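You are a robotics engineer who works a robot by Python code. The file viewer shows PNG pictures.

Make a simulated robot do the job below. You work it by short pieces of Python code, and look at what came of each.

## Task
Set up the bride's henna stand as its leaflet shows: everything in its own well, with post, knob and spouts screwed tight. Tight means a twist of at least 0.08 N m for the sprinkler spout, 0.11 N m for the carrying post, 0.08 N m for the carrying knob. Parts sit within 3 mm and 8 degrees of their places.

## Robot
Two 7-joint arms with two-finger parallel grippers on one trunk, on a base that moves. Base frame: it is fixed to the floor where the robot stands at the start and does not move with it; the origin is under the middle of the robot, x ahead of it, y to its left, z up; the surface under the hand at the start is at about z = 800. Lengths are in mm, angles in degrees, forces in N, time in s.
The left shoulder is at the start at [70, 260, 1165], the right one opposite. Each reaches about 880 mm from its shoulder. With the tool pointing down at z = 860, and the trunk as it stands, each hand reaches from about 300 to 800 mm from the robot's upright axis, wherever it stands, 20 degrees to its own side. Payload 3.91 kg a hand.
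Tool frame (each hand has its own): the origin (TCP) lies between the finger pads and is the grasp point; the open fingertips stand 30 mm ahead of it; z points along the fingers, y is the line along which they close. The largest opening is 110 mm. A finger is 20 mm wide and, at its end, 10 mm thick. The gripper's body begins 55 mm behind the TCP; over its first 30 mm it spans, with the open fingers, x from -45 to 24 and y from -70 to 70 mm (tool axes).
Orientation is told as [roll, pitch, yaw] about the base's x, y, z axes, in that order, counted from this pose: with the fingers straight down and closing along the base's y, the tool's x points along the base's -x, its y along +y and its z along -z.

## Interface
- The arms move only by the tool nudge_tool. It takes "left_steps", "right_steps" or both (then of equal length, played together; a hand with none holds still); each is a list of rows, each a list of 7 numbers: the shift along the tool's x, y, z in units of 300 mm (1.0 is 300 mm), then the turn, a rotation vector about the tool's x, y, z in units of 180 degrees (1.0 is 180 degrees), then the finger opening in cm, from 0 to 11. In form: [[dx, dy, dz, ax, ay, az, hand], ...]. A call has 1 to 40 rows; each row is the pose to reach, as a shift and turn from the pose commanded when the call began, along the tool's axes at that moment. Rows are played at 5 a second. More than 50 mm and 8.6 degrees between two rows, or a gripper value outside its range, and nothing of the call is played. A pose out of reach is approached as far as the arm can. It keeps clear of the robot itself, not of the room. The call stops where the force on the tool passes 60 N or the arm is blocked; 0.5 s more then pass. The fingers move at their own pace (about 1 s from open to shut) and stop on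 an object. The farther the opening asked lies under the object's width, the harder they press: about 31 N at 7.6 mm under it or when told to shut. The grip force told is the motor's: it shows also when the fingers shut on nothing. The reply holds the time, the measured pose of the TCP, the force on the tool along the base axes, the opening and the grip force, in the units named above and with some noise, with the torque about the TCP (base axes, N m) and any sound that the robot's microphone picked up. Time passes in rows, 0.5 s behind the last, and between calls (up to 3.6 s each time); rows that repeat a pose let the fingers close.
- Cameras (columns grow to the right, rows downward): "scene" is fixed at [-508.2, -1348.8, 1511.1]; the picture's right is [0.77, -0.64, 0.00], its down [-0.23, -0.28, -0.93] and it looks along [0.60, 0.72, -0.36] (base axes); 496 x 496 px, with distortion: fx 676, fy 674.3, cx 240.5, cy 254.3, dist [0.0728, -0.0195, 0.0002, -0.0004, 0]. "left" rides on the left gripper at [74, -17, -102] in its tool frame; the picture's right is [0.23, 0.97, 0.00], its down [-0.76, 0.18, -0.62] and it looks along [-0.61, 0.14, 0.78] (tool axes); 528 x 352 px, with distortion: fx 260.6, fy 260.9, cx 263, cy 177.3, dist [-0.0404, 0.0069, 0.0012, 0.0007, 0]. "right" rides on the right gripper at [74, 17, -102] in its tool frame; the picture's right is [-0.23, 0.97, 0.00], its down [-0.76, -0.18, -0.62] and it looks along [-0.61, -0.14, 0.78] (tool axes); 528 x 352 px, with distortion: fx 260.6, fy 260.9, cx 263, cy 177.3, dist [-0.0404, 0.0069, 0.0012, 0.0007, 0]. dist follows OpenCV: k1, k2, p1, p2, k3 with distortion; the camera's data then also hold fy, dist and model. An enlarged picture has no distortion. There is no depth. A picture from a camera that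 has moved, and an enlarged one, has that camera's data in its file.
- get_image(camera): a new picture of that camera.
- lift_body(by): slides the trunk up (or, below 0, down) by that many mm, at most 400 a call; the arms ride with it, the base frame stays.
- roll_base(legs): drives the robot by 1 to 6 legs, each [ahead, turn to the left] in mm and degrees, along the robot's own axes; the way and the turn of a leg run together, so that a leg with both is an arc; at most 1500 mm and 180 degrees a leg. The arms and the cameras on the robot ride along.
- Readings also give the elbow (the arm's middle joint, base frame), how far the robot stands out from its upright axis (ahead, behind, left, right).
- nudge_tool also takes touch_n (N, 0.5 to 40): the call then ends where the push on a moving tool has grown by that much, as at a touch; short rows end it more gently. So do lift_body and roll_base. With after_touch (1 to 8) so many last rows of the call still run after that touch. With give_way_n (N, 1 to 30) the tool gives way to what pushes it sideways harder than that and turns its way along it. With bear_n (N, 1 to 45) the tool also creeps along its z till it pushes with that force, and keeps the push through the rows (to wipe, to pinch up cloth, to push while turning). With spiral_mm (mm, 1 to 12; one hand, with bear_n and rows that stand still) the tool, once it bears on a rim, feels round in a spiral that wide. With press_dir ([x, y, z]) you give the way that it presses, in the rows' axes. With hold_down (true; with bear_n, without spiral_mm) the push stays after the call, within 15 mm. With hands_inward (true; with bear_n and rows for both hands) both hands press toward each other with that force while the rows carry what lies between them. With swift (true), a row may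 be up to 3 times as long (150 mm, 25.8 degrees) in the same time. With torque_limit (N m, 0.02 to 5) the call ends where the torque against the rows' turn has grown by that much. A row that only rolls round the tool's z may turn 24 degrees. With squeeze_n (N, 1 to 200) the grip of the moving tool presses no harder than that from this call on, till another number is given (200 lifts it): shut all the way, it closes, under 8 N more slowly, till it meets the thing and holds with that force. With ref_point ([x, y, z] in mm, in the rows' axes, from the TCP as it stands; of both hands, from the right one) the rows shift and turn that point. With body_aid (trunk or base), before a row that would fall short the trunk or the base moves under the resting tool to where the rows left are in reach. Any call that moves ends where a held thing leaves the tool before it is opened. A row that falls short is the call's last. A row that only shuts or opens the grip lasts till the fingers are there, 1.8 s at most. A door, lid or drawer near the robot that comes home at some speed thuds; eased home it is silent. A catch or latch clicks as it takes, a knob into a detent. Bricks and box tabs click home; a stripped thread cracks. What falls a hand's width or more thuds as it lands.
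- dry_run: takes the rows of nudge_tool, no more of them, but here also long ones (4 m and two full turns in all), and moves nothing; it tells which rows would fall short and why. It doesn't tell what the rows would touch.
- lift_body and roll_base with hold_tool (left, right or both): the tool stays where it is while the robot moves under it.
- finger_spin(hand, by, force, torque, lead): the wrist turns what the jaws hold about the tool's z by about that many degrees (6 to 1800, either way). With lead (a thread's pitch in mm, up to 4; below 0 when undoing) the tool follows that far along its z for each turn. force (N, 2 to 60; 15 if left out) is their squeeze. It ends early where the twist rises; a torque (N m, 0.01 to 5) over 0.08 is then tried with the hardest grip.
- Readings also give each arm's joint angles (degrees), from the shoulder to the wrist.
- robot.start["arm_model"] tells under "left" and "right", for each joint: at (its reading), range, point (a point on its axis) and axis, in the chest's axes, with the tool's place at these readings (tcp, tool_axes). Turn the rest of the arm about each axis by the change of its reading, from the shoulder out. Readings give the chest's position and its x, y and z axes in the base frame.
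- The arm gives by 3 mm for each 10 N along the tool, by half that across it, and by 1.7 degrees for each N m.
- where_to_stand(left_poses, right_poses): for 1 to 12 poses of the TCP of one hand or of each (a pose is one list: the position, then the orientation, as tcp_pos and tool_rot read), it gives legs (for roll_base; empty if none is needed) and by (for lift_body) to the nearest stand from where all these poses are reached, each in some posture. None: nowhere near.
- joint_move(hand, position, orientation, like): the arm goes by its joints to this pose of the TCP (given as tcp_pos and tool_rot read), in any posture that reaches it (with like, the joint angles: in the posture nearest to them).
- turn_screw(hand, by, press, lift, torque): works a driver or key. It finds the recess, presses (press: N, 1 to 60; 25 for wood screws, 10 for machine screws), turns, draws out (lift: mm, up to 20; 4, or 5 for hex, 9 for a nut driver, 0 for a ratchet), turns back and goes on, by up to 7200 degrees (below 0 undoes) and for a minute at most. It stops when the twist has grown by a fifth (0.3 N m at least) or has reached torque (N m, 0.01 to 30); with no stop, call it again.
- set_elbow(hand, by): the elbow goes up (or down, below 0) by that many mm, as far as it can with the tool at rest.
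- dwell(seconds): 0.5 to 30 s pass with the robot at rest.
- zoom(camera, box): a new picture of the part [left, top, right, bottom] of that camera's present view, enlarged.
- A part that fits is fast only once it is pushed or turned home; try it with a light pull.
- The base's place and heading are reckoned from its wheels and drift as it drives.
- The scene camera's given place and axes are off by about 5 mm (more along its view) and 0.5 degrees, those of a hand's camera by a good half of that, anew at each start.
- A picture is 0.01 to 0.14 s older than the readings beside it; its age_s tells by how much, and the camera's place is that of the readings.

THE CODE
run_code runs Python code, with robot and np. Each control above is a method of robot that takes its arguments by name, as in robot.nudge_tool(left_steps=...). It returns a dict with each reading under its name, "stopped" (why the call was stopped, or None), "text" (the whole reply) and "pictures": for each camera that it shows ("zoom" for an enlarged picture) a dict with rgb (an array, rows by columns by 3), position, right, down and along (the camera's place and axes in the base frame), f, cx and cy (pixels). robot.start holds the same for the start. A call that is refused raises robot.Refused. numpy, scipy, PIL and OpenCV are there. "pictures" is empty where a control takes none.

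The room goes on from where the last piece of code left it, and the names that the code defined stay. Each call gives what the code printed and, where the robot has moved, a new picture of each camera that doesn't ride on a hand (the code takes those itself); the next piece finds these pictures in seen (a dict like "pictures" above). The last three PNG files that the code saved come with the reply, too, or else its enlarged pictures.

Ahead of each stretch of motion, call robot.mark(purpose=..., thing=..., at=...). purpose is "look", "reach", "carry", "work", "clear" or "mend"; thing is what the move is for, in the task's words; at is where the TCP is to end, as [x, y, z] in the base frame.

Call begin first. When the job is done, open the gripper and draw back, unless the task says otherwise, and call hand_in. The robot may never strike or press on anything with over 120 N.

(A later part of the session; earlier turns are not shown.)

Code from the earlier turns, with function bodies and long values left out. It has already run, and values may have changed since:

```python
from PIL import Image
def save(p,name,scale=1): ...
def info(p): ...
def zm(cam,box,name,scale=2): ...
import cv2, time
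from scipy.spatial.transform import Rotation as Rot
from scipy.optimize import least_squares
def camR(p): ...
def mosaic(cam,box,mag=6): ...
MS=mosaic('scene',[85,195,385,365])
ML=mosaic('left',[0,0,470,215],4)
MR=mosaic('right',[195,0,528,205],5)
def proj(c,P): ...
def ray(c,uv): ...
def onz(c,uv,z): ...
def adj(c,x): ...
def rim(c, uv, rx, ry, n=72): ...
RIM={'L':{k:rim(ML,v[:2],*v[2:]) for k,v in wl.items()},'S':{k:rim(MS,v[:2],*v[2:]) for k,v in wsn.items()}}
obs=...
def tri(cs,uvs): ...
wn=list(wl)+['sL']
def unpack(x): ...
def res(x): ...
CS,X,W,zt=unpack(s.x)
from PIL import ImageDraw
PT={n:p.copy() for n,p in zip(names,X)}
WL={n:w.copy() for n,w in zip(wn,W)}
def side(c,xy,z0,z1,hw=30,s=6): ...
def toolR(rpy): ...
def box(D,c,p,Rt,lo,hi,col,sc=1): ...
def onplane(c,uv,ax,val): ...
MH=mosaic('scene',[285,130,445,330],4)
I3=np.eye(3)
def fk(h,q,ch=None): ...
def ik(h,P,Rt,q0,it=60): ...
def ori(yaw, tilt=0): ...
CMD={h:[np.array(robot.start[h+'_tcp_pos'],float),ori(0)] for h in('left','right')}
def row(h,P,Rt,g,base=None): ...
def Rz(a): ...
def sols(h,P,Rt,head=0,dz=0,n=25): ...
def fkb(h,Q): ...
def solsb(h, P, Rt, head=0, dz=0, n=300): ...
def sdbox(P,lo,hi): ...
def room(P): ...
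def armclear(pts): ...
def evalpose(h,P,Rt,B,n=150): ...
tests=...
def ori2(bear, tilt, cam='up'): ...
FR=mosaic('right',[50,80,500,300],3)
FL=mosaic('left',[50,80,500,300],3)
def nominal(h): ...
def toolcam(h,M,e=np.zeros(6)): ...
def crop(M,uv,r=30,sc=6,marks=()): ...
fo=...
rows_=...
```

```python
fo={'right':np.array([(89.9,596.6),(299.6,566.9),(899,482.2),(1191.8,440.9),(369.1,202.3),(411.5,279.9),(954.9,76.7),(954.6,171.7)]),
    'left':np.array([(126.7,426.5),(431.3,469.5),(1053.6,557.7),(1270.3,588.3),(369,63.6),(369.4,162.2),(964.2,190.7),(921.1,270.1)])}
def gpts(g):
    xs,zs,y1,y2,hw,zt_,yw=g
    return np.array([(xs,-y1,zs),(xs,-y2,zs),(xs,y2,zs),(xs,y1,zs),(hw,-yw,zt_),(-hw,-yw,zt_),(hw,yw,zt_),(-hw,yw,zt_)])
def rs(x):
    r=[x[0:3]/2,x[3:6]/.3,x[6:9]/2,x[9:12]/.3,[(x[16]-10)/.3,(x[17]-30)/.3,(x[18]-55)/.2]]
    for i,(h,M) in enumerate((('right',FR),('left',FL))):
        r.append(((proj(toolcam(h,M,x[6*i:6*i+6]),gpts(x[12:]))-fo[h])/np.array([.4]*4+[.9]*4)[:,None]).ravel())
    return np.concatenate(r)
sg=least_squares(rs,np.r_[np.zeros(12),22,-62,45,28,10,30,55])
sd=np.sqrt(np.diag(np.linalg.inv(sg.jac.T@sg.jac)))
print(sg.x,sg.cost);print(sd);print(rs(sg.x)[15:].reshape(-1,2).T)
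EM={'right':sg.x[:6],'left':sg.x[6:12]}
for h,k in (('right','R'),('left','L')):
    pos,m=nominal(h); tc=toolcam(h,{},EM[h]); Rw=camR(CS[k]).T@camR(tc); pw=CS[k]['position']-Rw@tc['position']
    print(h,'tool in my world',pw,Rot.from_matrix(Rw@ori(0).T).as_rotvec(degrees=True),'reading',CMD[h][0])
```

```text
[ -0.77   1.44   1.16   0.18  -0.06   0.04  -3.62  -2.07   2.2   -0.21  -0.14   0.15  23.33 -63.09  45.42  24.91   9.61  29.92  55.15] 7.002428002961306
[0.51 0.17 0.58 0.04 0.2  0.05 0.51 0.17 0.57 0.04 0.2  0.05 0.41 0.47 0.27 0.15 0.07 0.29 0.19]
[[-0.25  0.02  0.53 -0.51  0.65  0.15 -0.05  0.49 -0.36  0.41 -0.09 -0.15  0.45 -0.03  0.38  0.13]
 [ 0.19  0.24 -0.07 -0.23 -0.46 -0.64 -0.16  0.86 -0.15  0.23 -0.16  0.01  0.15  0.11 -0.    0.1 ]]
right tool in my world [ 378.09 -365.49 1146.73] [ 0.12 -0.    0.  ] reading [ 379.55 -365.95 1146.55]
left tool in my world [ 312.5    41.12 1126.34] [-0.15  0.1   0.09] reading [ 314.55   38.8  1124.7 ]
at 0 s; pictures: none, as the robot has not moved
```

```python
PROF={'post':[(0,15),(14,15),(22,7),(129,7),(133,9),(140,9),(140,3),(149,3)],
'knob':[(0,10),(12,10),(16,15),(27,15),(31,10)],
'bowl':[(0,20),(20,20),(26,28),(46,28)],
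'lid':[(0,23),(6,23),(6,28),(8,28),(34,8),(36,9),(50,9)],
'spr':[(0,17),(20,17),(36,25),(54,25),(68,11),(78,11),(78,6),(87,6)],
'spout':[(0,12.5),(15,12.5),(23,6),(77,3.5),(82,4.5),(87.5,1.5)],
'kohl':[(0,13),(46,13)],
'stick':[(0,2.75),(28,2.75),(29,6.5),(46,6.5),(54,2)],
'candle':[(0,9.5),(100,9.5),(106,3),(106,.5),(113,.5)],
'cone':[(0,11),(34,11),(125,1.5)],'stud':[(0,4),(11,4)],
'hcone':[(0,17),(10,17)],'hcandle':[(0,15),(16,15)],'hstick':[(0,8.5),(22,8.5)]}
ZT=807.;ZS=829.
OBJ={}
def put(n,k,xy,z=ZT): OBJ[n]=[k,np.array([xy[0],xy[1],z],float)]
for i in range(1,7): put(f'c{i}','cone',PT[f'c{i}']); put(f'hc{i}','hcone',PT[f'c{i}'])
for n,k in dict(post='post',sprA='spr',sprB='spr',lid='lid',bowl='bowl',sp1='spout',sp2='spout',k1='kohl',k2='kohl',st1='stick',st2='stick').items(): put(n,k,PT[n])
put('hs1','hstick',PT['st1']);put('hs2','hstick',PT['st2']);put('knob','knob',(587,-187))
put('cd1','candle',(633,-110));put('cd2','candle',(628,-157));put('hd1','hcandle',(633,-110));put('hd2','hcandle',(628,-157));put('stud','stud',PT['stud'],ZS)
def sdlathe(P,k,o):
    pr=np.array(PROF[k],float); V=np.vstack([[pr[0,0],0],pr,[pr[-1,0],0]])
    q=np.stack([P[...,2]-o[2],np.hypot(P[...,0]-o[0],P[...,1]-o[1])],-1); d=np.full(q.shape[:-1],1e9)
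    for a,b in zip(V[:-1],V[1:]):
        e=b-a; t=np.clip(((q-a)@e)/(e@e),0,1); d=np.minimum(d,np.linalg.norm(q-a-t[...,None]*e,axis=-1))
    ins=(q[...,0]>0)&(q[...,0]<pr[-1,0])&(q[...,1]<np.interp(q[...,0],pr[:,0],pr[:,1]))
    return np.where(ins,-d,d)
def boxpts(lo,hi,st=4):
    g=[np.linspace(a,b,max(2,int(np.ceil((b-a)/st))+1)) for a,b in zip(lo,hi)]
    P=np.stack(np.meshgrid(*g,indexing='ij'),-1).reshape(-1,3)
    return P[((P==np.array(lo))|(P==np.array(hi))).any(1)]
def cylpts(r,z0,z1,st=6):
    a=np.linspace(0,2*np.pi,int(2*np.pi*r/st),endpoint=False); z=np.linspace(z0,z1,max(2,int(abs(z1-z0)/st)))
    return np.array([(r*np.cos(t),r*np.sin(t),zz) for t in a for zz in z])
def sphpts(r,c,n=300):
    v=np.random.default_rng(1).normal(size=(n,3)); return c+r*v/np.linalg.norm(v,axis=1,keepdims=True)
def mkbody(sg):
    pos,m=nominal('right' if sg>0 else 'left')
    camb=boxpts((-16,-16,-32),(16,16,2))@m+pos
    brk=np.array([np.array([35,8*sg,-135])*(1-t)+np.array([85,19*sg,-118])*t+o for t in np.linspace(0,1,10) for o in boxpts((-1,-6,-6),(1,6,6),6)])
    return np.vstack([boxpts((-24,-58,-102),(24,58,-55)),boxpts((-45,-58,-85),(-24,58,-55)),cylpts(37,-140,-100),cylpts(30,-160,-140),sphpts(50,np.array([0,0,-190.])),camb,brk])
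BODY={'right':mkbody(1),'left':mkbody(-1)}
_f=np.vstack([boxpts((-10,0,0),(10,10,30),3),boxpts((-10,0,-42),(10,15,0),3.5),boxpts((-12,0,-55),(12,17,-42))])
def fingers(w): 
    a=_f+[0,w/2,0]; return np.vstack([a,a*[1,-1,1]])
Rst=Rz(-0.76); STC=np.array([376.4,188.4,0])
def world(P,skip=(),objs=None):
    objs=OBJ if objs is None else objs
    d={k:v.min() for k,v in room(P).items() if k not in skip}
    if 'stand' not in skip: d['stand']=sdbox((P-STC)@Rst,(-85,-141,800),(85,141,ZS)).min()
    if 'tray' not in skip: d['tray']=sdbox(P,(330,-460,800),(660,-30,ZT)).min()
    lo=P.min(0)-70;hi=P.max(0)+70
    for n,(k,o) in objs.items():
        if n in skip or (o[:2]<lo[:2]).any() or (o[:2]>hi[:2]).any(): continue
        m=(np.hypot(P[:,0]-o[0],P[:,1]-o[1])<80)&(P[:,2]<o[2]+PROF[k][-1][0]+50)
        if m.any(): d[n]=sdlathe(P[m],k,o).min()
    return d
def clear(h,p,Rt,w,own=None,objs=None,skip=()):
    d=world(BODY[h]@Rt.T+p,skip,objs); d2=world(fingers(w)@Rt.T+p,tuple(skip)+(own,),objs)
    for k,v in d2.items(): d[k]=min(v,d.get(k,1e9))
    k=min(d,key=d.get); return round(float(d[k]),1),k
# plan: name, target xy, bottom z when placed, grip height above the part's bottom, opening
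DW=18
PLAN=[('post',PT['stud'],ZS,100,34),('knob',PT['stud'],ZS+140,22,46),('bowl',WL['b'],ZS-DW,37,68),('lid',WL['b'],ZS-DW+40,43,32),
('sprA',WL['sL'],ZS-DW,46,62),('sprB',WL['sR'],ZS-DW,46,62),('sp1',WL['sL'],ZS-DW+78,12,38),('sp2',WL['sR'],ZS-DW+78,12,38),
('k1',WL['kL'],ZS-DW,36,38),('k2',WL['kR'],ZS-DW,36,38),('st1',WL['kL'],ZS-DW+19,39,25),('st2',WL['kR'],ZS-DW+19,39,25),
('cd1',WL['cL'],ZS-DW,70,31),('cd2',WL['cR'],ZS-DW,70,31),('c3',WL['f5'],ZS-DW,34,32),('c1',WL['f4'],ZS-DW,34,32),('c2',WL['f3'],ZS-DW,34,32),('c5',WL['f2'],ZS-DW,34,32),('c6',WL['f1'],ZS-DW,34,32),('c4',WL['f0'],ZS-DW,34,32)]
import copy
ob=copy.deepcopy(OBJ)
for n,xy,zb,gh,w in PLAN:
    tl={'post':[0],'knob':[0],'sp1':[0],'sp2':[0],'bowl':[0,15,30],'lid':[0,15,30],'sprA':[0,20],'sprB':[0,20]}.get(n,[25,35,45])
    zg={'post':4,'sp1':26,'sp2':26,'knob':24}.get(n,20)
    yaws=range(0,360,30) if n[:2] in('po','kn','sp','bo','li') else range(120,271,15)
    print(n,list(yaws))
    for t in tl:
        out=[]
        for o in (OBJ[n][1],np.array([xy[0],xy[1],zb])):
            ob[n][1]=o
            out.append([clear('right',o+[0,0,gh]-zg*ori(y,t)[:,2],ori(y,t),w,n,ob) for y in yaws])
        print('  t',t,'pick ',' '.join(f'{a:.0f}{b}' for a,b in out[0]));print('       place',' '.join(f'{a:.0f}{b}' for a,b in out[1]))
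```

```text
ck  -18frame -6frame 18sprB 23sprA 27sprB 16sprB 17sprB 10sprB 8sprB 0sprB 2sprB -8frame
       place 23bowl 23bowl 23bowl 6knob -10knob -6post -6post -4post -10knob 8knob 23bowl 23bowl
sprA [0, 30, 60, 90, 120, 150, 180, 210, 240, 270, 300, 330]
  t 0 pick  31c1 17c1 1c2 3c2 -0c2 5c3 10c1 2c2 1c2 3c2 15c2 17c3
       place 18stand 18stand -9knob 8knob 18stand 18stand 18stand 18stand 18stand 18stand 18stand 18stand
  t 20 pick  33tray 26c2 10c2 -2c1 -2c2 -2c2 -3c3 -2c2 -4c3 8c3 18c2 27c3
       place 15stand 15stand 15stand 15stand 15stand 15stand 15stand 13post 5knob 6post 12lid 15stand
sprB [0, 30, 60, 90, 120, 150, 180, 210, 240, 270, 300, 330]
  t 0 pick  34sprB 28sp2 27sp2 29k2 29k2 28frame 9frame 11frame 27sp2 29k2 29k2 34sprB
       place 18stand 18stand 18stand 18stand 18stand 18stand 18stand 18stand 18stand 18stand -2knob -3knob
  t 20 pick  -3frame 8frame 28sp2 27k2 29k2 32k2 23sp1 30sp2 27sp2 19sp2 14sp2 6frame
       place 15stand 15stand 12lid 8post 6knob 12post 15stand 15stand 15stand 15stand 15stand 15stand
sp1 [0, 30, 60, 90, 120, 150, 180, 210, 240, 270, 300, 330]
  t 0 pick  6sp1 6sp1 6sp1 6sp1 6sp1 6sp1 6sp1 6sp1 6sp1 6sp1 6sp1 6sp1
       place 6sp1 6sp1 6sp1 6sp1 6sp1 6sp1 6sp1 6sp1 6sp1 6sp1 6sp1 6sp1
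sp2 [0, 30, 60, 90, 120, 150, 180, 210, 240, 270, 300, 330]
  t 0 pick  6sp2 -12frame -16frame -2frame -5frame -12frame -18frame -18frame -18frame -2frame -16frame -11frame
       place 6sp2 6sp2 6sp2 6sp2 6sp2 6sp2 6sp2 6sp2 6sp2 6sp2 6sp2 6sp2
k1 [120, 135, 150, 165, 180, 195, 210, 225, 240, 255, 270]
  t 25 pick  23tray 23tray 23tray 23tray 23tray 23tray 23tray 23tray 23tray 23tray 23tray
       place -3knob -8knob -5knob 2knob 1post -6post -6post -7knob -7knob -6post -6post
  t 35 pick  22tray 22tray 22tray 22tray 22tray 22tray 22tray 22tray 22tray 22tray 22tray
       place 4stand 4stand 4stand 0knob 1knob 1post -6post -6post -8knob -10knob -9knob
  t 45 pick  22tray 22tray 22tray 22tray 22tray 22tray 22tray 22tray 19iron 22tray 22tray
       place 4stand 4stand 4stand 4stand 4stand -1knob -7knob -11knob -8knob -10knob -9knob
k2 [120, 135, 150, 165, 180, 195, 210, 225, 240, 255, 270]
  t 25 pick  -2frame 9frame 11frame 5frame 1frame -2frame -8frame -10frame -9frame -12frame -17frame
       place -7knob -6post -6post -6post 2post 5stand 5stand 5stand 5stand 2sp2 -5sp2
  t 35 pick  5frame 19frame 22tray 22tray 22tray 22tray 18frame 10frame 3frame -8frame -17frame
       place -6post -7post -6post 2post 4stand 4stand 4stand 4stand 4stand 3sp2 -5sp2
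  t 45 pick  0cd2 22tray 22tray 22tray 22tray 22tray 22tray 22tray 9frame -5frame -18frame
       place -7post -7post 2post 4stand 4stand 4stand 4stand 4stand 4stand 4stand -5sp2
st1 [120, 135, 150, 165, 180, 195, 210, 225, 240, 255, 270]
  t 25 pick  -3c6 -1c6 -2c6 0c6 6hs1 6hs1 6hs1 6hs1 6hs1 6hs1 6hs1
       place -0k1 -0k1 -0k1 -0k1 -0k1 -7post -10knob -10knob -8knob -8knob -10knob
  t 35 pick  -4c5 -2c6 -0c6 5hs1 5hs1 5hs1 4st2 5hs1 5hs1 5hs1 5hs1
       place -0k1 -0k1 -0k1 -0k1 -0k1 -0k1 -6post -6post -9knob -9knob -9knob
  t 45 pick  -4c5 -0c6 5hs1 5hs1 5hs1 5hs1 2st2 2st2 5hs1 5hs1 5hs1
       place -0k1 -0k1 -0k1 -0k1 -0k1 -0k1 -0k1 -6post -6post -6post -6post
st2 [120, 135, 150, 165, 180, 195, 210, 225, 240, 255, 270]
  t 25 pick  -3c6 6hs2 6hs2 6hs2 6hs2 6hs2 6hs2 6hs2 6hs2 6hs2 6hs2
       place -8knob -10knob -10knob -6post -0k2 -0k2 -0k2 -0k2 -0k2 -0k2 -4sp2
  t 35 pick  -5c6 5hs2 5hs2 5hs2 5hs2 5hs2 5hs2 5hs2 5hs2 5hs2 5hs2
       place -9knob -6post -6post -0k2 -0k2 -0k2 -0k2 -0k2 -0k2 -0k2 -4sp2
  t 45 pick  -6c6 5hs2 5hs2 5hs2 5hs2 5hs2 5hs2 5hs2 5hs2 5hs2 5hs2
       place -6post -5post -0k2 -0k2 -0k2 -0k2 -0k2 -0k2 -0k2 -0k2 -4sp2
cd1 [120, 135, 150, 165, 180, 195, 210, 225, 240, 255, 270]
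  t 25 pick  1leaflet 1leaflet -4leaflet 8cd2 7cd2 4cd2 -1cd2 2cd2 8cd2 -2frame -13frame
       place 17sprA 22sprA 26sprA 27sprA 22sprA 17sprA 14sprA 8knob 7post 1sp1 -4sp1
  t 35 pick  -4leaflet -4leaflet -4leaflet 8leaflet 7cd2 4cd2 -2cd2 -4cd2 0cd2 -2frame -16frame
       place 18sprA 22sprA 26sprA 27sprA 23sprA 19sprA 16sprA 9knob -4post -10knob -7knob
  t 45 pick  -4leaflet -4leaflet -4leaflet 6leaflet 7cd2 4cd2 -2cd2 -8cd2 -7cd2 -2frame -17frame
       place 20sprA 24sprA 27st1 27k1 24sprA 20sprA 17sprA 8knob -6post -7knob -7knob
cd2 [120, 135, 150, 165, 180, 195, 210, 225, 240, 255, 270]
  t 25 pick  29shelf 20frame 12frame 8frame 5frame -1frame 5frame 8frame -3frame -8frame -16frame
       place 7post 10knob 15sprB 18sprB 23sprB 27sprB 26sprB 21sprB 17sprB 14sprB 14sprB
  t 35 pick  20leaflet 25leaflet 35leaflet 34frame 29frame 23frame 19frame 11frame 4frame -7frame -16frame
       place -4post 11knob 16sprB 19sprB 24sprB 28sprB 26sprB 22sprB 18sprB 16sprB 14sprB
  t 45 pick  12leaflet 20leaflet 30leaflet 34frame 29frame 23frame 20frame 22frame 10frame -4frame -16frame
       place -6post 10knob 17sprB 20sprB 25sprB 27k2 27st2 24sprB 19sprB 16sprB 14sprB
c3 [120, 135, 150, 165, 180, 195, 210, 225, 240, 255, 270]
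  t 25 pick  -4c2 -2c2 -2c2 1c2 1c4 -2c4 -2c4 -4c4 -4c4 -4c4 -4c4
       place 3stand 3stand 3stand 3stand 3stand 3stand 3stand 3stand 3stand 3stand 3stand
  t 35 pick  -6c2 -3c2 2c2 6c2 6c4 2c4 -3c4 -6c4 -5c4 -4c4 -4c4
       place 2stand 2stand 2stand 2stand 2stand 2stand 2stand 2stand 2stand 2stand -5knob
  t 45 pick  -8c2 -4c2 2c2 6c2 6c4 2c4 -4c4 -8c4 -7c5 -6c5 -6c5
       place 2stand 2stand 2stand 2stand 2stand 2stand 2stand 2stand 2stand 2stand -3post
c1 [120, 135, 150, 165, 180, 195, 210, 225, 240, 255, 270]
  t 25 pick  7c1 7c1 6c2 7c2 1c2 -2c2 -2c2 -4c2 -4c2 -4c2 -4c2
       place -5c3 -6c3 -3c3 -2c3 3stand 3stand 3stand 3stand 3stand -0post -6post
  t 35 pick  10hc1 7c2 6c2 9c2 6c2 2c2 -3c2 -6c2 -5c2 -4c2 -4c2
       place -7c3 -7c3 -2c3 2stand 2stand 2stand 2stand 2stand 2stand -0post -6post
  t 45 pick  10hc1 7c2 6c2 9c2 6c2 2c2 -4c2 -8c2 -6c2 -3c2 -3c2
       place -8c3 -8c3 -3c3 2stand 2stand 2stand 2stand 2stand 2stand -0post -6post
c2 [120, 135, 150, 165, 180, 195, 210, 225, 240, 255, 270]
  t 25 pick  7c2 7c2 7c2 7c2 7c2 7c2 7c2 -4c4 -2c4 4c4 4c4
       place -5c1 -6c1 -3c1 -2c1 1knob -3knob -7knob 0knob 3stand -6post -6post
  t 35 pick  10hc2 10hc2 10hc2 10hc2 10hc2 10hc2 10c4 -5c4 -5c4 -4c4 -4c4
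       place -7c1 -7c1 -2c1 2stand 2stand 2stand 2stand 2stand 2stand 2stand -6post
  t 45 pick  10hc2 10hc2 10hc2 10hc2 10hc2 10hc2 10c4 -6c4 -7c4 -6c4 -6c4
       place -8c1 -8c1 -3c1 2stand 2stand 2stand 2stand 2stand 2stand 2stand -5st2
c5 [120, 135, 150, 165, 180, 195, 210, 225, 240, 255, 270]
  t 25 pick  -4c4 -2c4 -2c4 1c4 1c6 -2c6 -2c6 -4c6 -4c6 -4c6 -4c6
       place -5c2 -6c2 -3c2 -2c2 3stand 3stand 3stand 2knob -2knob -7knob -0knob
  t 35 pick  -7c4 -3c4 2c4 6c4 6c6 2c6 -3c6 -7c6 -5c6 -4c6 -4c6
       place -7c2 -7c2 -2c2 2stand 2stand 2stand 2stand 2stand 2stand 2stand -9cd2
  t 45 pick  -8c4 -4c4 2c4 6c4 6c6 2c6 -4c6 -8c6 -6c6 -3c6 -3c6
       place -8c2 -8c2 -3c2 2stand 2stand 2stand 2stand 2stand 2stand 2stand -9cd2
c6 [120, 135, 150, 165, 180, 195, 210, 225, 240, 255, 270]
  t 25 pick  -4c4 7c6 7c6 7c6 7c6 7c6 7c6 7c6 7c6 7c6 7c6
       place -5c5 -6c5 -3c5 -2c5 3stand 3stand 3stand 3stand 3stand -3cd2 -8cd2
  t 35 pick  -5c4 10c4 10hc6 10hc6 10hc6 10hc6 10hc6 10hc6 10hc6 10hc6 10hc6
       place -7c5 -7c5 -2c5 2stand 2stand 2stand 2stand 2stand 2stand -3cd2 -8cd2
  t 45 pick  -5c4 9c4 10hc6 10hc6 10hc6 10hc6 10hc6 10hc6 10hc6 10hc6 10hc6
       place -8c5 -8c5 -3c5 2stand 2stand 2stand 2stand 2stand 2stand -1cd2 -8cd2
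c4 [120, 135, 150, 165, 180, 195, 210, 225, 240, 255, 270]
  t 25 pick  7c4 7c4 7c4 7c4 7c4 7c4 7c4 7c4 7c4 7c4 7c4
       place -5c6 -6c6 -2c6 -2c6 3stand 3stand 3stand 3stand 3stand 3stand 3stand
  t 35 pick  10hc4 10hc4 10hc4 10hc4 10hc4 10hc4 10hc4 10hc4 10hc4 10hc4 10hc4
       place -7c6 -7c6 -2c6 2stand 2stand 2stand 2stand 2stand 2stand 2stand 2stand
  t 45 pick  10hc4 10hc4 10hc4 10hc4 10hc4 10hc4 10hc4 10hc4 10hc4 10hc4 10hc4
       place -8c6 -8c6 -3c6 2stand 2stand 2stand 2stand 2stand 2stand 2stand 2stand
at 0 s; pictures: none, as the robot has not moved
```

```python
T2=[('post',(562,-120,907),0,0),('knob',(367,189,1015),0,0),('sL',(428,280,927),0,0),('sp2',(611,-367,845),0,0),('kL',(357,247,862),155,45),('kL',(355,243,862),170,45),('kR',(356,130,862),205,45),('cL',(358,303,897),185,35),('f5',(306,299,865),200,35),('f4',(306,255,865),185,35),('f0',(305,79,865),185,35),('c6',(374,-315,858),180,35),('c3',(392,-177,858),173,35),('st1',(364,-369,861),180,45),('st2',(358,-412,861),180,45),('k1',(541,-420,857),170,45),('cd1',(621,-110,893),175,35)]
print([t[0] for t in T2])
for B in [(-95.5,-25.6,30,190),(-100,0,30,190),(-100,0,33,200),(-120,0,33,190),(-115,-33,33,190)]:
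    print(B,[round(evalpose('right',P,ori(y,t),B,200)[0]) for nm,P,y,t in T2],[ (lambda v:None if v is None else round(v))(evalpose('left',P,ori2(b,t),B,200)[1]) for P,b,t in [((406,97,865),178,73),((414,294,865),135,73),((190,400,960),150,70)]])
```

```text
['post', 'knob', 'sL', 'sp2', 'kL', 'kL', 'kR', 'cL', 'f5', 'f4', 'f0', 'c6', 'c3', 'st1', 'st2', 'k1', 'cd1']
(-95.5, -25.6, 30, 190) [10, 45, 18, 9, 19, 33, 64, 28, 35, 39, 27, 47, 47, 56, 51, 99, 78] [20, 39, 39]
(-100, 0, 30, 190) [10, 48, 26, 9, 22, 30, 63, 37, 43, 38, 28, 51, 47, 54, 51, 106, 78] [17, 38, 36]
(-100, 0, 33, 200) [10, 49, 37, 9, 22, 29, 61, 43, 48, 38, 29, 55, 49, 48, 47, 109, 78] [13, 31, 40]
(-120, 0, 33, 190) [10, 46, 35, 9, 23, 30, 66, 44, 50, 38, 31, 54, 48, 54, 51, 111, 78] [12, 28, 40]
(-115, -33, 33, 190) [10, 49, 23, 9, 25, 35, 66, 34, 40, 42, 29, 49, 49, 54, 51, 103, 78] [16, 28, 44]
at 0 s; pictures: none, as the robot has not moved
```

```python
robot.mark(purpose='reach',thing='carrying post',at=[562,-120,907])
r=robot.lift_body(by=190); print(r['stopped'],r['chest position'])
r=robot.roll_base(legs=[[-100,0],[0,31]]); print(r['text'])
```

```text
None [0.5, -2.1, 1354.6]
t: 6.1
left_tcp_pos: [142.9, 205.0, 1315.4]
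left_tool_rot: [-0.1, 0.0, 33.1]
left_wrist_force: [0.3, 0.1, -0.6]
left_moment: [-0.03, 0.0, 0.02]
left_grip_width: 109.9
left_grip_force: 0.0
left_joint angles: [122.8, 6.8, -73.8, 127.0, -83.7, 37.4, -142.8]
left_elbow: [72.2, 441.1, 1569.0]
right_tcp_pos: [418.0, -99.6, 1335.7]
right_tool_rot: [0.0, 0.0, 33.0]
right_wrist_force: [-0.2, 0.1, 0.2]
right_moment: [0.02, -0.01, 0.0]
right_grip_width: 110.0
right_grip_force: 0.1
right_joint angles: [-10.6, 142.3, 24.9, 126.0, -58.1, 42.8, 156.0]
right_elbow: [294.4, -319.1, 1648.5]
trunk travel left (down, up): [-865.0, 75.0]
robot x, y, heading: [-102.8, -0.7, 33.0]
stands out: [469.0, 284.0, 354.0, 560.0]
chest position: [-99.2, 0.2, 1354.1]
chest axes: [[0.8393, 0.5436, -0.0006], [-0.5436, 0.8393, -0.0001], [0.0005, 0.0004, 1.0]]
at 6 s; pictures: scene
```

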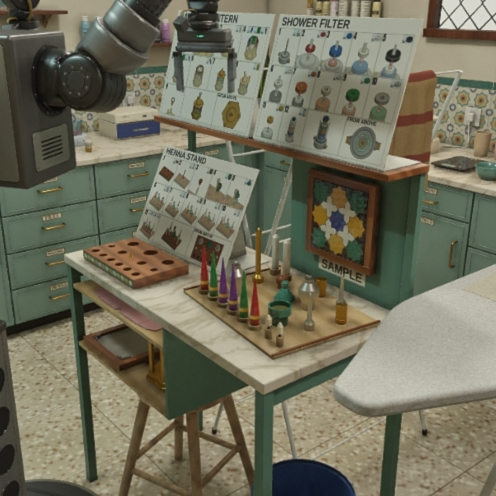

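```python
r_st=r
L2=mosaic('left',[100,0,528,230],3); R2=mosaic('right',[40,0,528,260],3); save(L2,'a.png'); save(R2,'b.png')
MS2=mosaic('scene',[55,100,260,300],6); save(MS2,'c.png')
```

```text
left 9 tiles (727, 1343, 3) pos sd [0. 0. 0.]
right 12 tiles (820, 1535, 3) pos sd [0. 0. 0.]
scene 9 tiles (1199, 1226, 3) pos sd [0. 0. 0.]
at 6 s; pictures: a.png, b.png, c.png
```

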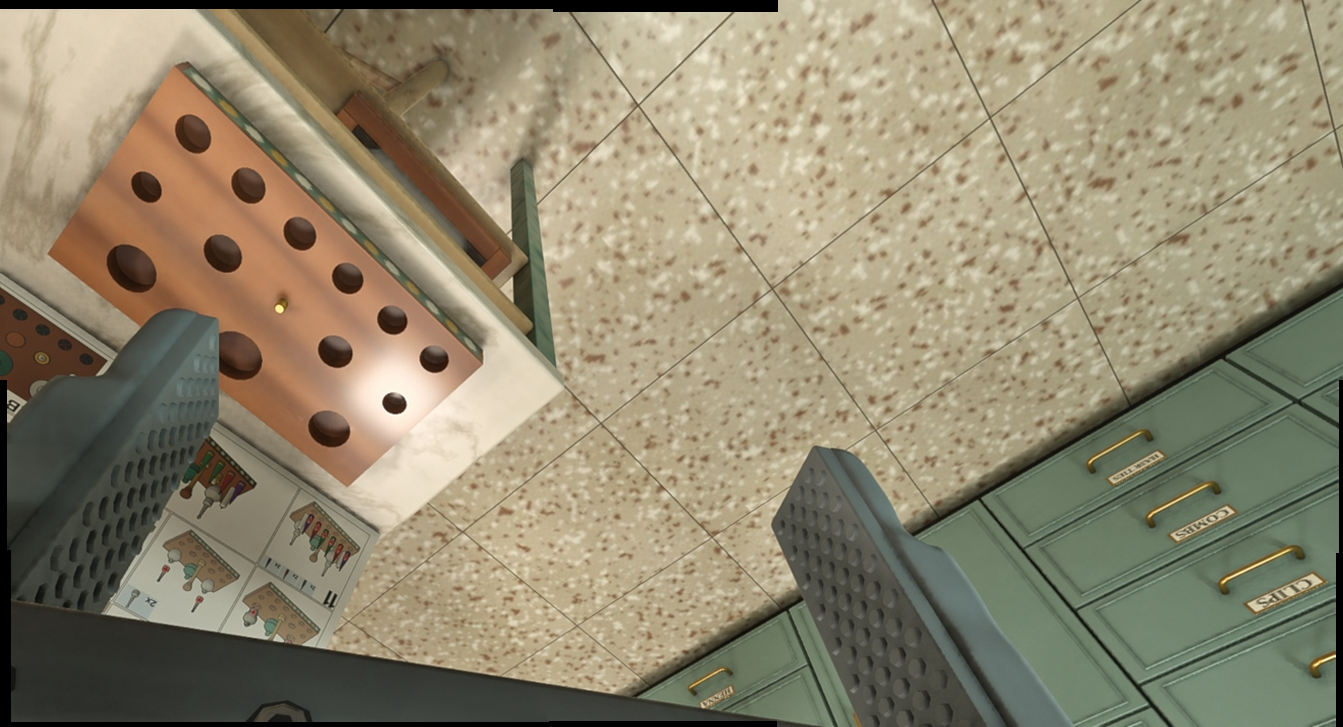

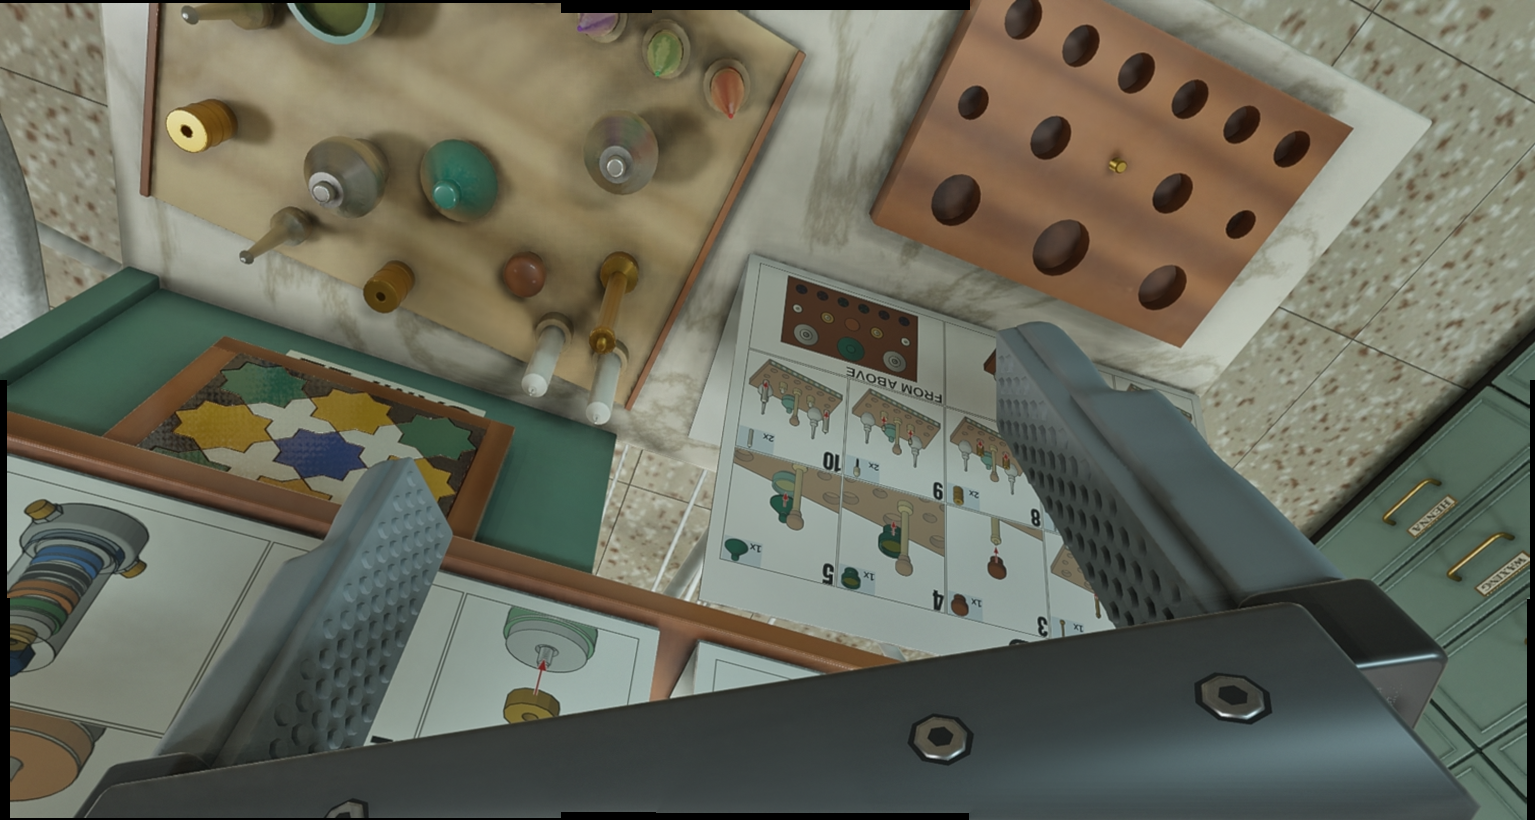

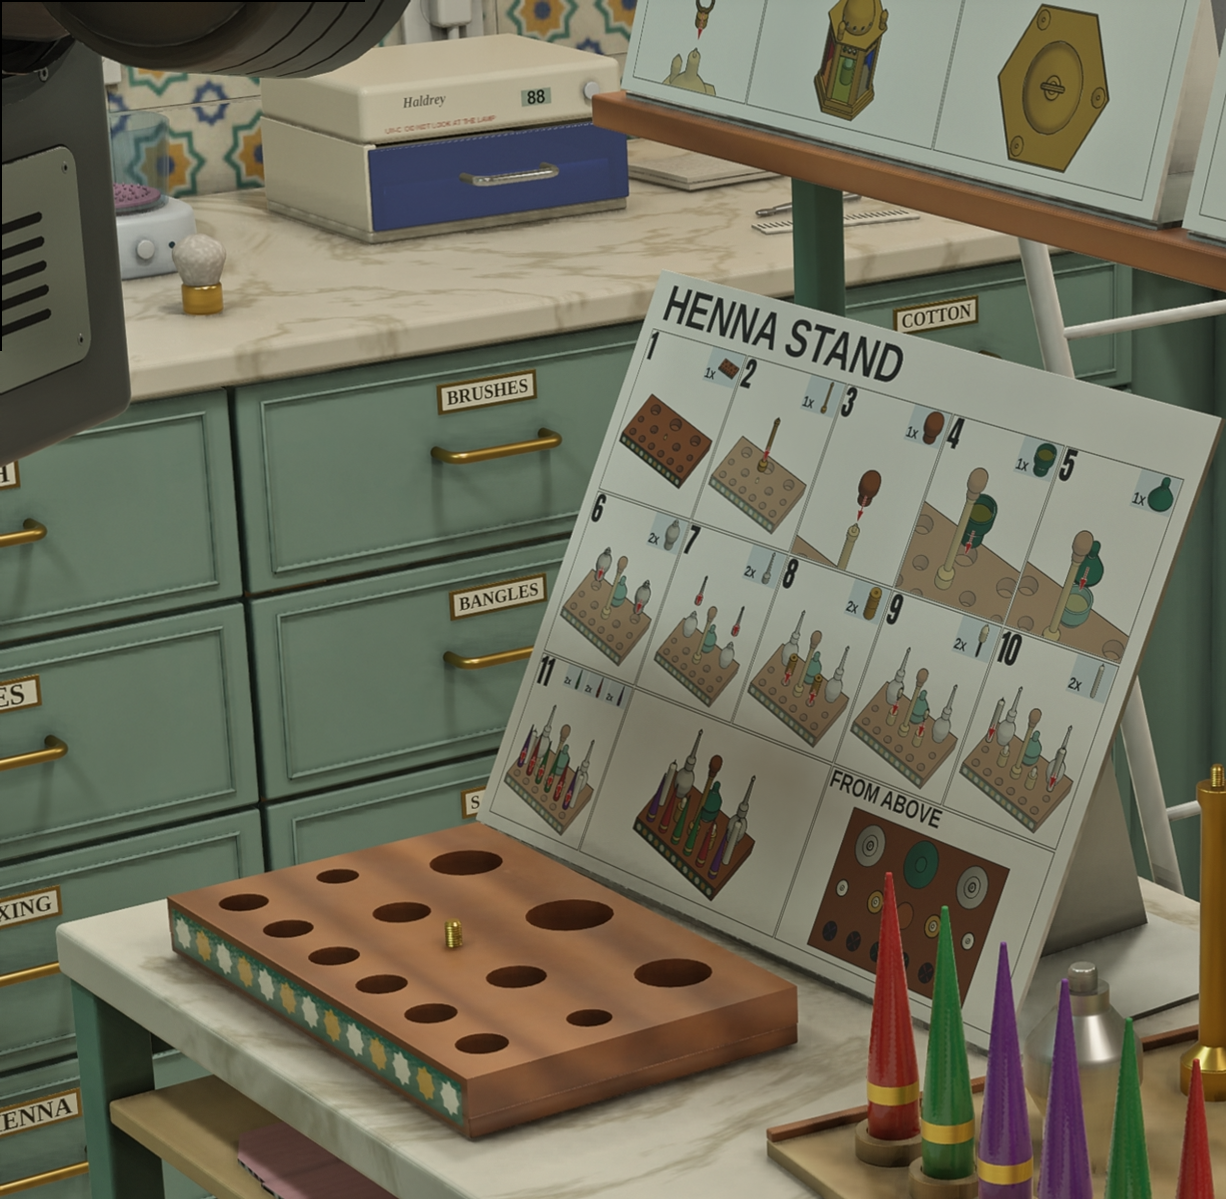

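```python
def rd(r,h): return np.array(r[h+'_tcp_pos'],float),toolR(r[h+'_tool_rot'])
for h,M,rr in (('right',MR,robot.start),('left',ML,robot.start),('right',R2,r_st),('left',L2,r_st)):
    p,Rt=rd(rr,h); print(h,Rt.T@(M['position']-p),Rot.from_matrix(camR(M)@Rt@nominal(h)[1].T).as_rotvec(degrees=True))
def handcam(h,M,p,Rt,e=None):
    tc=toolcam(h,M,EM[h] if e is None else e); c=dict(M); c['position']=p+Rt@tc['position']; c['right'],c['down'],c['along']=camR(tc)@Rt.T; return c
from scipy.ndimage import map_coordinates
def rim2(c,w,z,span=3.0,n=64,gray=None):
    # rim points of a well near its predicted place
    g=cv2.GaussianBlur(c['rgb'][...,0].astype(np.float32),(0,0),0.7) if gray is None else gray
    a=np.linspace(0,2*np.pi,n,endpoint=False); rr=np.arange(w[2]-span,w[2]+span,.04)
    P=np.stack([w[0]+np.outer(np.cos(a),rr),w[1]+np.outer(np.sin(a),rr),np.full((n,len(rr)),z)],-1); uv=proj(c,P)
    v=map_coordinates(g,[uv[...,1],uv[...,0]],order=1); d=np.gradient(cv2.GaussianBlur(v,(0,0),4,sigmaY=.01),axis=1); i=d.argmax(1)
    return uv[np.arange(n),i]
wR2={'f0':(1022,17,18,21),'f1':(1080,45,18,21),'f2':(1136,72,18,20),'f3':(1190,98,18,20),'f4':(1241,124,18,19),'f5':(1291,148,18,18),'cR':(973,102,15,17),'kR':(1050,137,20,22),'kL':(1172,192,20,20),'cL':(1240,224,14,14),'sR':(955,199,25,25),'b':(1060,247,28,28),'sL':(1162,287,24,22)}
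del wR2['f0']
wL2={'f0':(193,133,18,19),'f1':(248,185,17,18),'f2':(300,233,16,17),'f3':(347,277,16,16),'f4':(392,319,15,14),'f5':(434,358,14,14),'cR':(146,186,15,16),'kR':(222,253,19,19),'kL':(335,351,17,16),'cL':(394,403,12,11),'sR':(131,267,25,24),'sL':(329,428,21,18)}
wS2={'f0':(482,1043,27,10),'f1':(430,1013,26,10),'f2':(381,984,26,9),'f3':(334,955,25,9),'f4':(288,928,25,9),'f5':(243,902,25,8),'cR':(589,1017,23,8),'kR':(516,976,30,11),'kL':(401,912,29,10),'cL':(337,876,21,7),'sR':(673,972,38,14),'b':(569,914,44,15),'sL':(466,862,36,12)}
RIM['R2']={k:rim(R2,v[:2],*v[2:]) for k,v in wR2.items()};RIM['L2']={k:rim(L2,v[:2],*v[2:]) for k,v in wL2.items()};RIM['S2']={k:rim(MS2,v[:2],*v[2:]) for k,v in wS2.items()}
obs['R2']=dict(c1=(730,115),c2=(659,76),sprA=(614,166),sprB=(320,192),k1=(187,131),k2=(380,296),sp2=(245,258),sp1=(186,15),post=(600,349),stud=(1121,166),lid=(446,196),knob=(521,275),cd1=(596,415),cd2=(532,388),bBR=(872,216))
obs['L2']=dict(stud=(279,308),bFR=(175,67),bBR=(47,254))
Image.fromarray(np.vstack([np.hstack([crop(R2,obs['R2'][n],22,6) for n in ns]) for ns in (['c1','c2','sprA','sprB','k1'],['k2','sp2','sp1','post','stud'],['lid','knob','cd1','cd2','bBR'])]+[np.hstack([crop(MS,p,33,4) for p in [(1144,235),(1210,269),(1180,490),(1198,521),(275,353)]])])).save('a.png')
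```

```text
right [  73.9   19.3 -100.6] [ 0.04 -0.02  0.  ]
left [  72.83  -15.97 -103.9 ] [-0.04  0.04 -0.07]
right [  73.48   18.86 -102.7 ] [-0.03  0.03 -0.13]
left [  73.02  -17.52 -102.17] [ 0.12  0.13 -0.21]
at 6 s; pictures: a.png
```

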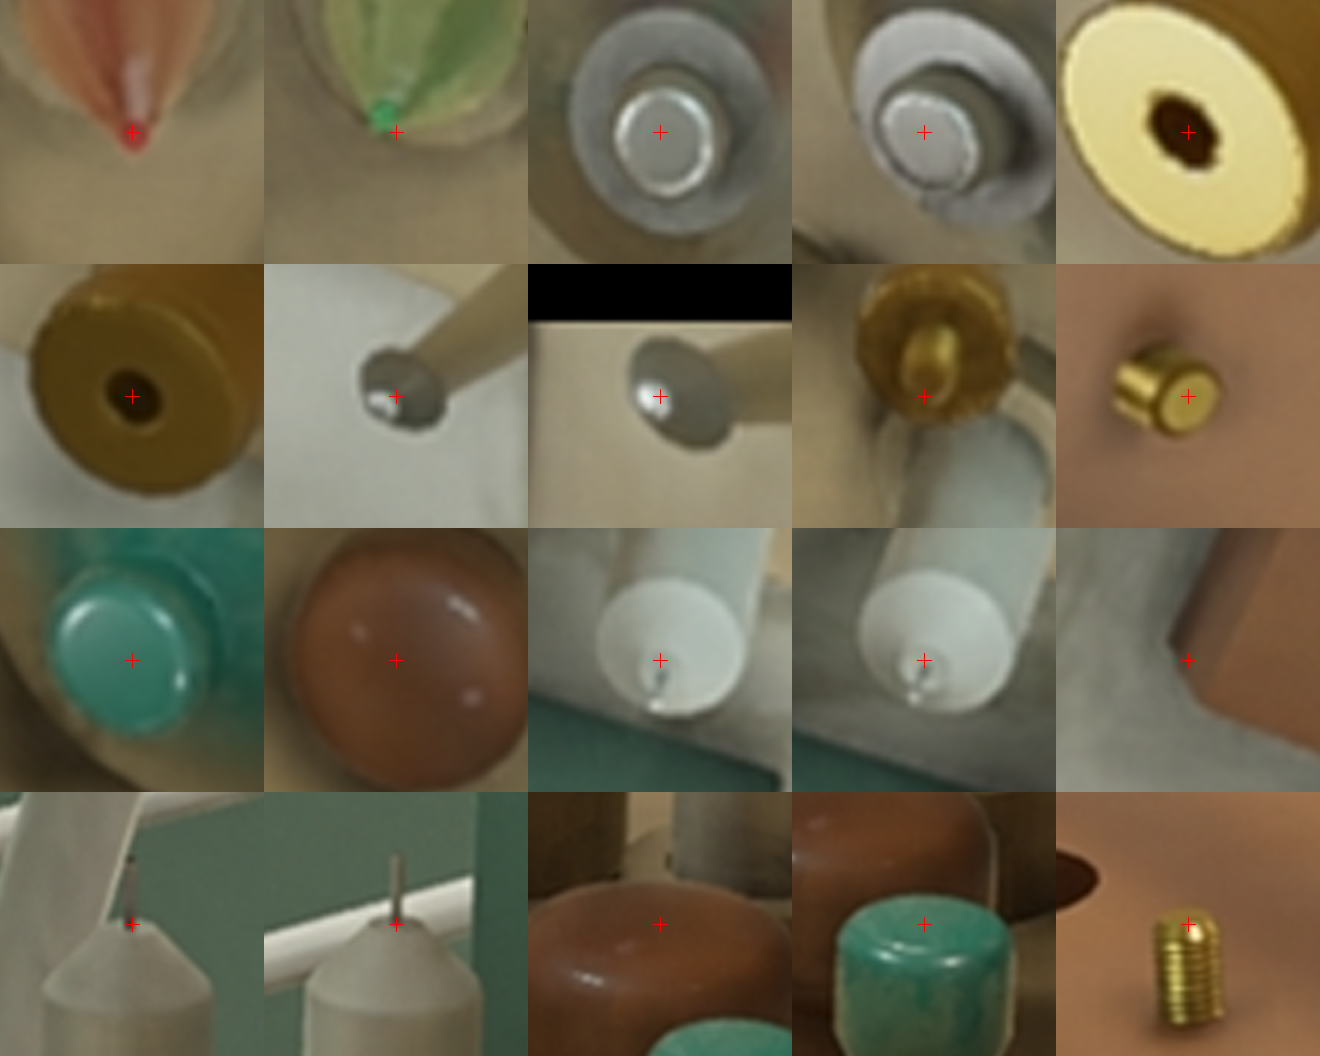

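```python
obs['R2']=dict(c1=(730.2,115.8),c2=(656.8,73.3),sprA=(614.7,167.2),sprB=(320.7,193.4),k1=(186.2,130.8),k2=(380.3,296),sp2=(242.8,259.2),sp1=(184.6,15.6),post=(600.5,346.3),stud=(1121,166.5),lid=(444.8,196.7),knob=(523,277),cd1=(596.5,417),cd2=(532,389.6),bBR=(875.5,223.5))
obs['S'].update(cd1=(1143.5,235),cd2=(1210,269),knob=(1179.5,490),lid=(1198.3,520),stud=(274.5,352.5),bowl=(1167.5,661))
obs['R']['lid']=(799,678); obs['L']['lid']=(297,614)
def avgpose(h,r,M):
    p,Rt=rd(r,h); pos,m=nominal(h); R2_=camR(M).T@m; p2=M['position']-R2_@pos
    return (p+p2)/2,Rot.from_matrix([Rt,R2_]).mean().as_matrix()
VW={'L':('left',ML,avgpose('left',robot.start,ML)),'R':('right',MR,avgpose('right',robot.start,MR)),'L2':('left',L2,avgpose('left',r_st,L2)),'R2':('right',R2,avgpose('right',r_st,R2))}
names=list(obs['S']); X0=np.array([PT[n] if n in PT else {'knob':(587,-187,838),'cd1':(633,-110,913),'cd2':(628,-157,913)}[n] for n in names],float); W0=np.array([WL[n] for n in wn])
def unpack(x):
    cs={'S':adj(MS,x[:6]),'S2':adj(MS2,x[:6])}; D=x[6:9]
    for i,(k,(h,M,(p,Rt))) in enumerate(VW.items()):
        e=x[9+6*i:15+6*i]; p=p+e[:3]; Rt=Rot.from_rotvec(np.radians(e[3:])).as_matrix()@Rt
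        if len(k)==1: p=Rz(D[2])@p+[D[0],D[1],0]; Rt=Rz(D[2])@Rt
        cs[k]=handcam(h,M,p,Rt)
    X=x[33:33+3*len(names)].reshape(-1,3); W=x[33+3*len(names):-1].reshape(-1,3); return cs,X,W,x[-1]
def res(x):
    cs,X,W,zt=unpack(x); r=[x[0:3]/8,x[3:6]/.8,(x[9:33].reshape(4,6)/[.7,.7,.7,.12,.12,.12]).ravel()]
    for k in obs:
        for n,uv in obs[k].items(): r.append((proj(cs[k],X[names.index(n)])-uv)/(1.0 if n not in('lid','knob','bowl') else 2))
    for k in RIM:
        for n,p in RIM[k].items():
            w=W[wn.index(n)]; q=onz(cs[k],p,zt); r.append((np.linalg.norm(q[:,:2]-w[:2],axis=1)-w[2])/1.2)
    zc=X[:6,2]; r.append((zc-zc.mean())/.3)
    for a,b in [('sprA','sprB'),('sp1','sp2'),('k1','k2'),('st1','st2'),('cd1','cd2')]: r.append([(X[names.index(a),2]-X[names.index(b),2])/.2])
    r.append([(X[names.index(n),2]-zt)/.3 for n in('bFR','bBR')])
    return np.concatenate(r)
s2=least_squares(res,np.r_[np.zeros(33),X0.ravel(),W0.ravel(),829],loss='soft_l1')
CS,X,W,zt=unpack(s2.x)
print(s2.x[:6],s2.x[6:9]);print(s2.x[9:33].reshape(4,6),zt,s2.cost)
for n,p in zip(names,X): print(n,p,' '.join(k+str((proj(CS[k],p)-obs[k][n]).round(1)) for k in obs if n in obs[k]))
for n,w in zip(wn,W): print(n,w)
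ES=s2.x[:6].copy()
```

```text
[11.44  2.66 -0.42 -0.12 -0.    0.44] [-0.03  2.07  0.29]
[[-0.34  0.11  0.24 -0.04  0.05  0.01]
 [ 0.34 -0.11  0.09 -0.02 -0.03 -0.08]
 [-0.06  0.06 -0.32  0.01  0.18  0.02]
 [ 0.01 -0.08 -0.03 -0.09 -0.02 -0.06]] 828.9233862654668 57.19469739484629
c1 [417.23 -83.22 931.64] S[-0.5  0.1] R[-0.2  0. ] R2[0.2 0.3]
c2 [ 411.59 -128.81  931.59] S[-0.4  0.1] R[-0.2 -0.2] L[-0.2  0.4] R2[0.1 0.4]
c3 [ 405.99 -174.36  931.47] S[ 0.3 -0.1] R[ 0.2 -0.1] L[-0.2  0. ]
c4 [ 400.2  -219.98  931.73] S[0.4 0.5] R[0.1 0.1] L[ 0.2 -0.3]
c5 [ 394.33 -265.59  931.58] S[0.3 0. ] R[ 0.1 -0.1]
c6 [ 388.81 -311.19  931.43] S[ 0.1 -0.8] R[-0.1 -0.1]
post [ 564.38 -117.31  955.25] S[-0.6  0.2] R[-0.2  0.7] R2[ 0.4 -0.5]
sprA [ 474.1  -139.22  893.75] S[-0.4  0.1] R[-0.1  0. ] R2[-0.1  0.3]
sprB [ 552.91 -314.77  893.74] S[-0.1  0.3] R[0.3 0.2] L[-0.1  0. ] R2[-0.2 -0.2]
lid [ 539.72 -246.94  856.43] S[-0.4  1.6] R[ 0.6 -0.1] L[-0.4  2.7] R2[-0.6 -1.3]
bowl [ 446.42 -330.49  852.79] S[-1.5  0.3] R[-0.4  1. ]
sp1 [ 479.89 -392.57  894.22] S[-0.8 -0.1] R[-0.2  0.9] R2[ 0.1 -0.3]
sp2 [ 614.18 -362.66  894.27] S[0.2 0.7] R[0.4 0.1] R2[-0.1 -0.2]
k1 [ 558.32 -415.61  852.87] S[ 0.3 -0.8] R[-0.1 -0.6] R2[0.  0.2]
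k2 [ 629.13 -283.    852.9 ] S[0.2 0.1] R[-0.1 -0.4] R2[0.2 0.6]
st1 [ 381.92 -365.53  860.96] S[ 0.3 -0.1] R[ 0.1 -0.2]
st2 [ 376.61 -408.13  860.96] S[ 0.1 -0. ] R[ 0.  -0.1]
stud [367.9  190.63 840.33] S[-0.5 -0.1] L[-0.6 -0.1] R2[-0.   0.3] L2[0.3 0.2]
bFR [292.    50.87 828.89] S[-0.7  0.2] L[0.6 0.7] L2[-2.4 -2.1]
bBR [461.46  50.02 828.86] S[-0.7 -0.3] L[0.  0.2] R2[-1.4  0.2] L2[ 0.1 -0.3]
cd1 [ 635.68 -105.5   919.09] S[-0.   0.4] R2[0.1 0.2]
cd2 [ 629.43 -155.14  919.06] S[ 0.2 -0.5] R2[ 0.2 -0.5]
knob [ 585.04 -186.62  838.14] S[-0.6  0.2] R2[-1.   0.8]
f0 [316.99  81.03  11.56]
f1 [317.39 124.99  11.54]
f2 [317.77 169.    11.54]
f3 [318.2  212.95  11.53]
f4 [318.58 256.92  11.52]
f5 [318.96 300.89  11.51]
cR [368.91  76.57  10.04]
kR [369.46 138.53  13.52]
kL [370.39 242.48  13.51]
cL [371.   304.45   9.97]
sR [427.03  98.09  17.49]
b [429.84 189.94  20.47]
sL [428.69 281.89  17.45]
at 6 s; pictures: none, as the robot has not moved
```

```python
PT={n:p.copy() for n,p in zip(names,X)}; WL={n:w.copy() for n,w in zip(wn,W)}; ZS=zt
for n in OBJ:
    m={'hs1':'st1','hs2':'st2','hd1':'cd1','hd2':'cd2'}.get(n,n[1:] if n[:2]=='hc' else n); OBJ[n][1][:2]=PT[m][:2]
PROF['candle']=[(0,9.5),(106,9.5),(112,3),(112,.5),(119,.5)]
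STC=np.array([378,190.3,0]);Rst=Rz(-.52)
MHa=adj(MH,ES); n_=np.cross(ray(MHa,(836/2-.25,417/2-.25)),ray(CS['S2'],(593,121)))
def hit(c,uv): d=ray(c,uv); return c['position']+d*((MHa['position']-c['position'])@n_)/(d@n_)
for uv in [(10,411),(140,447),(600,574),(880,652)]: print('shelf lower edge',hit(CS['R2'],uv))
print('leaflet',tri([CS['R2'],CS['S2']],[(697,603),(1221,417)]),onz(CS['R2'],(750,254),802),onz(CS['R2'],(1197,394),802))
print('frame',tri([CS['R2'],CS['S']],[(500,425),(1322,331)]),tri([CS['R2'],CS['S']],[(218,342),(1700,483)]))
B=(-100,0,33,189)
def W2C(P,Rt): return Rz(-B[2])@(np.array(P,float)-[B[0],B[1],B[3]]),Rz(-B[2])@Rt
def fkw(h,Q):
    p,Rm,pts,ax=fkb(h,np.atleast_2d(np.array(Q,float))); o=np.array([B[0],B[1],B[3]]); return p@Rz(B[2]).T+o,Rz(B[2])@Rm,pts@Rz(B[2]).T+o
print(fkw('right',r_st['right_joint angles'])[0],fkw('left',r_st['left_joint angles'])[0])
for P,y in [((564,-117,907),20),((480,-100,1000),20),((440,-100,1050),33)]:
    mg,Q,el=solsb('right',np.array(P)-[B[0],B[1],0],ori(y),B[2],B[3],400); cl=armclear(fkw('right',Q)[2]); o=np.argsort(el[:,1])
    print(P)
    for i in o[::max(1,len(o)//12)]: print('  ',round(mg[i]),round(cl[i]),Q[i].round(),el[i].round())
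```

```text
shelf lower edge [ 583.01 -338.54 1152.48]
shelf lower edge [ 583.31 -290.01 1152.64]
shelf lower edge [ 584.22  -90.74 1153.39]
shelf lower edge [ 585.51   57.23 1153.74]
leaflet [ 651.55  -18.46 1073.99] [520.05 -24.11 802.  ] [499.16 393.28 802.  ]
frame [ 684.27 -173.24  884.45] [ 688.21 -384.27  881.11]
[[ 417.32  -99.74 1336.23]] [[ 142.26  204.29 1314.68]]
(564, -117, 907)
   5 -41 [ 56.  53. -69.  79. -79. -18. 123.] [ 534. -304. 1224.]
   10 -37 [ 62.  54. -81.  80. -74. -13. 126.] [ 541. -303. 1244.]
   0 -46 [ 50.  51. -57.  77. -84. -23. 120.] [ 526. -302. 1203.]
   20 -29 [  74.   54. -102.   83.  -64.   -6.  131.] [ 554. -294. 1280.]
   8 -16 [  92.   47. -139.   87.  -43.    4.  143.] [ 572. -254. 1342.]
   0 -14 [  95.   45. -147.   87.  -37.    6.  147.] [ 575. -239. 1355.]
   2 9 [  19.   17.    6.   87.   37. -113.  -34.] [ 385. -194. 1023.]
   4 9 [  19.   12.   17.   89.   16. -111.  -21.] [ 371. -173. 1016.]
   3 9 [  22.    6.   33.   89.  -20. -112.   -1.] [ 368. -136. 1017.]
   0 -13 [  95.    8.  147.   88.   32.    7. -174.] [ 551.  -34. 1364.]
   0 -13 [  95.    8.  147.   88.   32.    7. -174.] [ 551.  -34. 1364.]
   19 -26 [  82.   -4.  117.   83.   62.   -5. -157.] [ 514.   22. 1286.]
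   4 -37 [  69.   -7.   92.   78.   80.  -20. -147.] [ 486.   28. 1217.]
(480, -100, 1000)
   0 68 [ 73.  60. -85. 112. -84. -11. 154.] [ 544. -328. 1296.]
   0 68 [ 73.  60. -85. 112. -84. -11. 154.] [ 544. -328. 1296.]
   6 68 [ 82.  60. -98. 112. -78.  -9. 155.] [ 549. -325. 1321.]
   9 68 [ 107.   53. -138.  114.  -54.   -4.  159.] [ 560. -289. 1404.]
   0 68 [ 111.   49. -147.  115.  -47.   -3.  161.] [ 562. -271. 1426.]
   4 68 [-62. 142.  14. 115. -30.  -0. 165.] [ 560. -218. 1469.]
   0 68 [-61. 147.   7. 116. -22.   0. 167.] [ 557. -189. 1483.]
   0 68 [-61. 147.   7. 116. -22.   0. 167.] [ 557. -189. 1483.]
   0 68 [111.   0. 147. 115.  30.  -0. 179.] [ 514.    1. 1468.]
   0 68 [111.   0. 147. 115.  30.  -0. 179.] [ 514.    1. 1468.]
   14 68 [ 104.   -8.  133.  115.   47.   -3. -177.] [ 495.   49. 1426.]
   5 68 [  86.  -18.  104.  112.   78.   -9. -171.] [ 462.   93. 1321.]
   0 68 [  81.  -19.   97.  112.   84.  -11. -170.] [ 456.   95. 1296.]
(440, -100, 1050)
   0 122 [ 88.  61. -96. 126. -84.  -5. 154.] [ 548. -332. 1344.]
   0 121 [ 88.  61. -96. 126. -84.  -5. 154.] [ 548. -332. 1344.]
   17 121 [ 108.   57. -126.  126.  -67.   -4.  155.] [ 551. -315. 1409.]
   0 121 [-66. 126.  44. 126. -61.  -3. 155.] [ 551. -304. 1431.]
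   0 121 [ 120.   50. -147.  126.  -52.   -3.  156.] [ 549. -285. 1460.]
   9 121 [-55. 138.  20. 127. -40.  -2. 157.] [ 545. -250. 1497.]
   0 121 [-52. 147.   7. 127. -26.  -2. 158.] [ 537. -202. 1528.]
   0 121 [-52. 147.   7. 127. -26.  -2. 158.] [ 537. -202. 1528.]
   0 121 [120.  -2. 147. 127.  29.  -2. 163.] [ 488.    3. 1521.]
   0 121 [120.  -2. 147. 127.  29.  -2. 163.] [ 488.    3. 1521.]
   12 121 [112. -11. 133. 127.  46.  -3. 164.] [ 472.   55. 1479.]
   2 122 [ 91. -21. 100. 126.  81.  -5. 166.] [ 445.  110. 1354.]
   0 122 [ 89. -22.  98. 126.  84.  -5. 166.] [ 444.  111. 1344.]
at 6 s; pictures: none, as the robot has not moved
```

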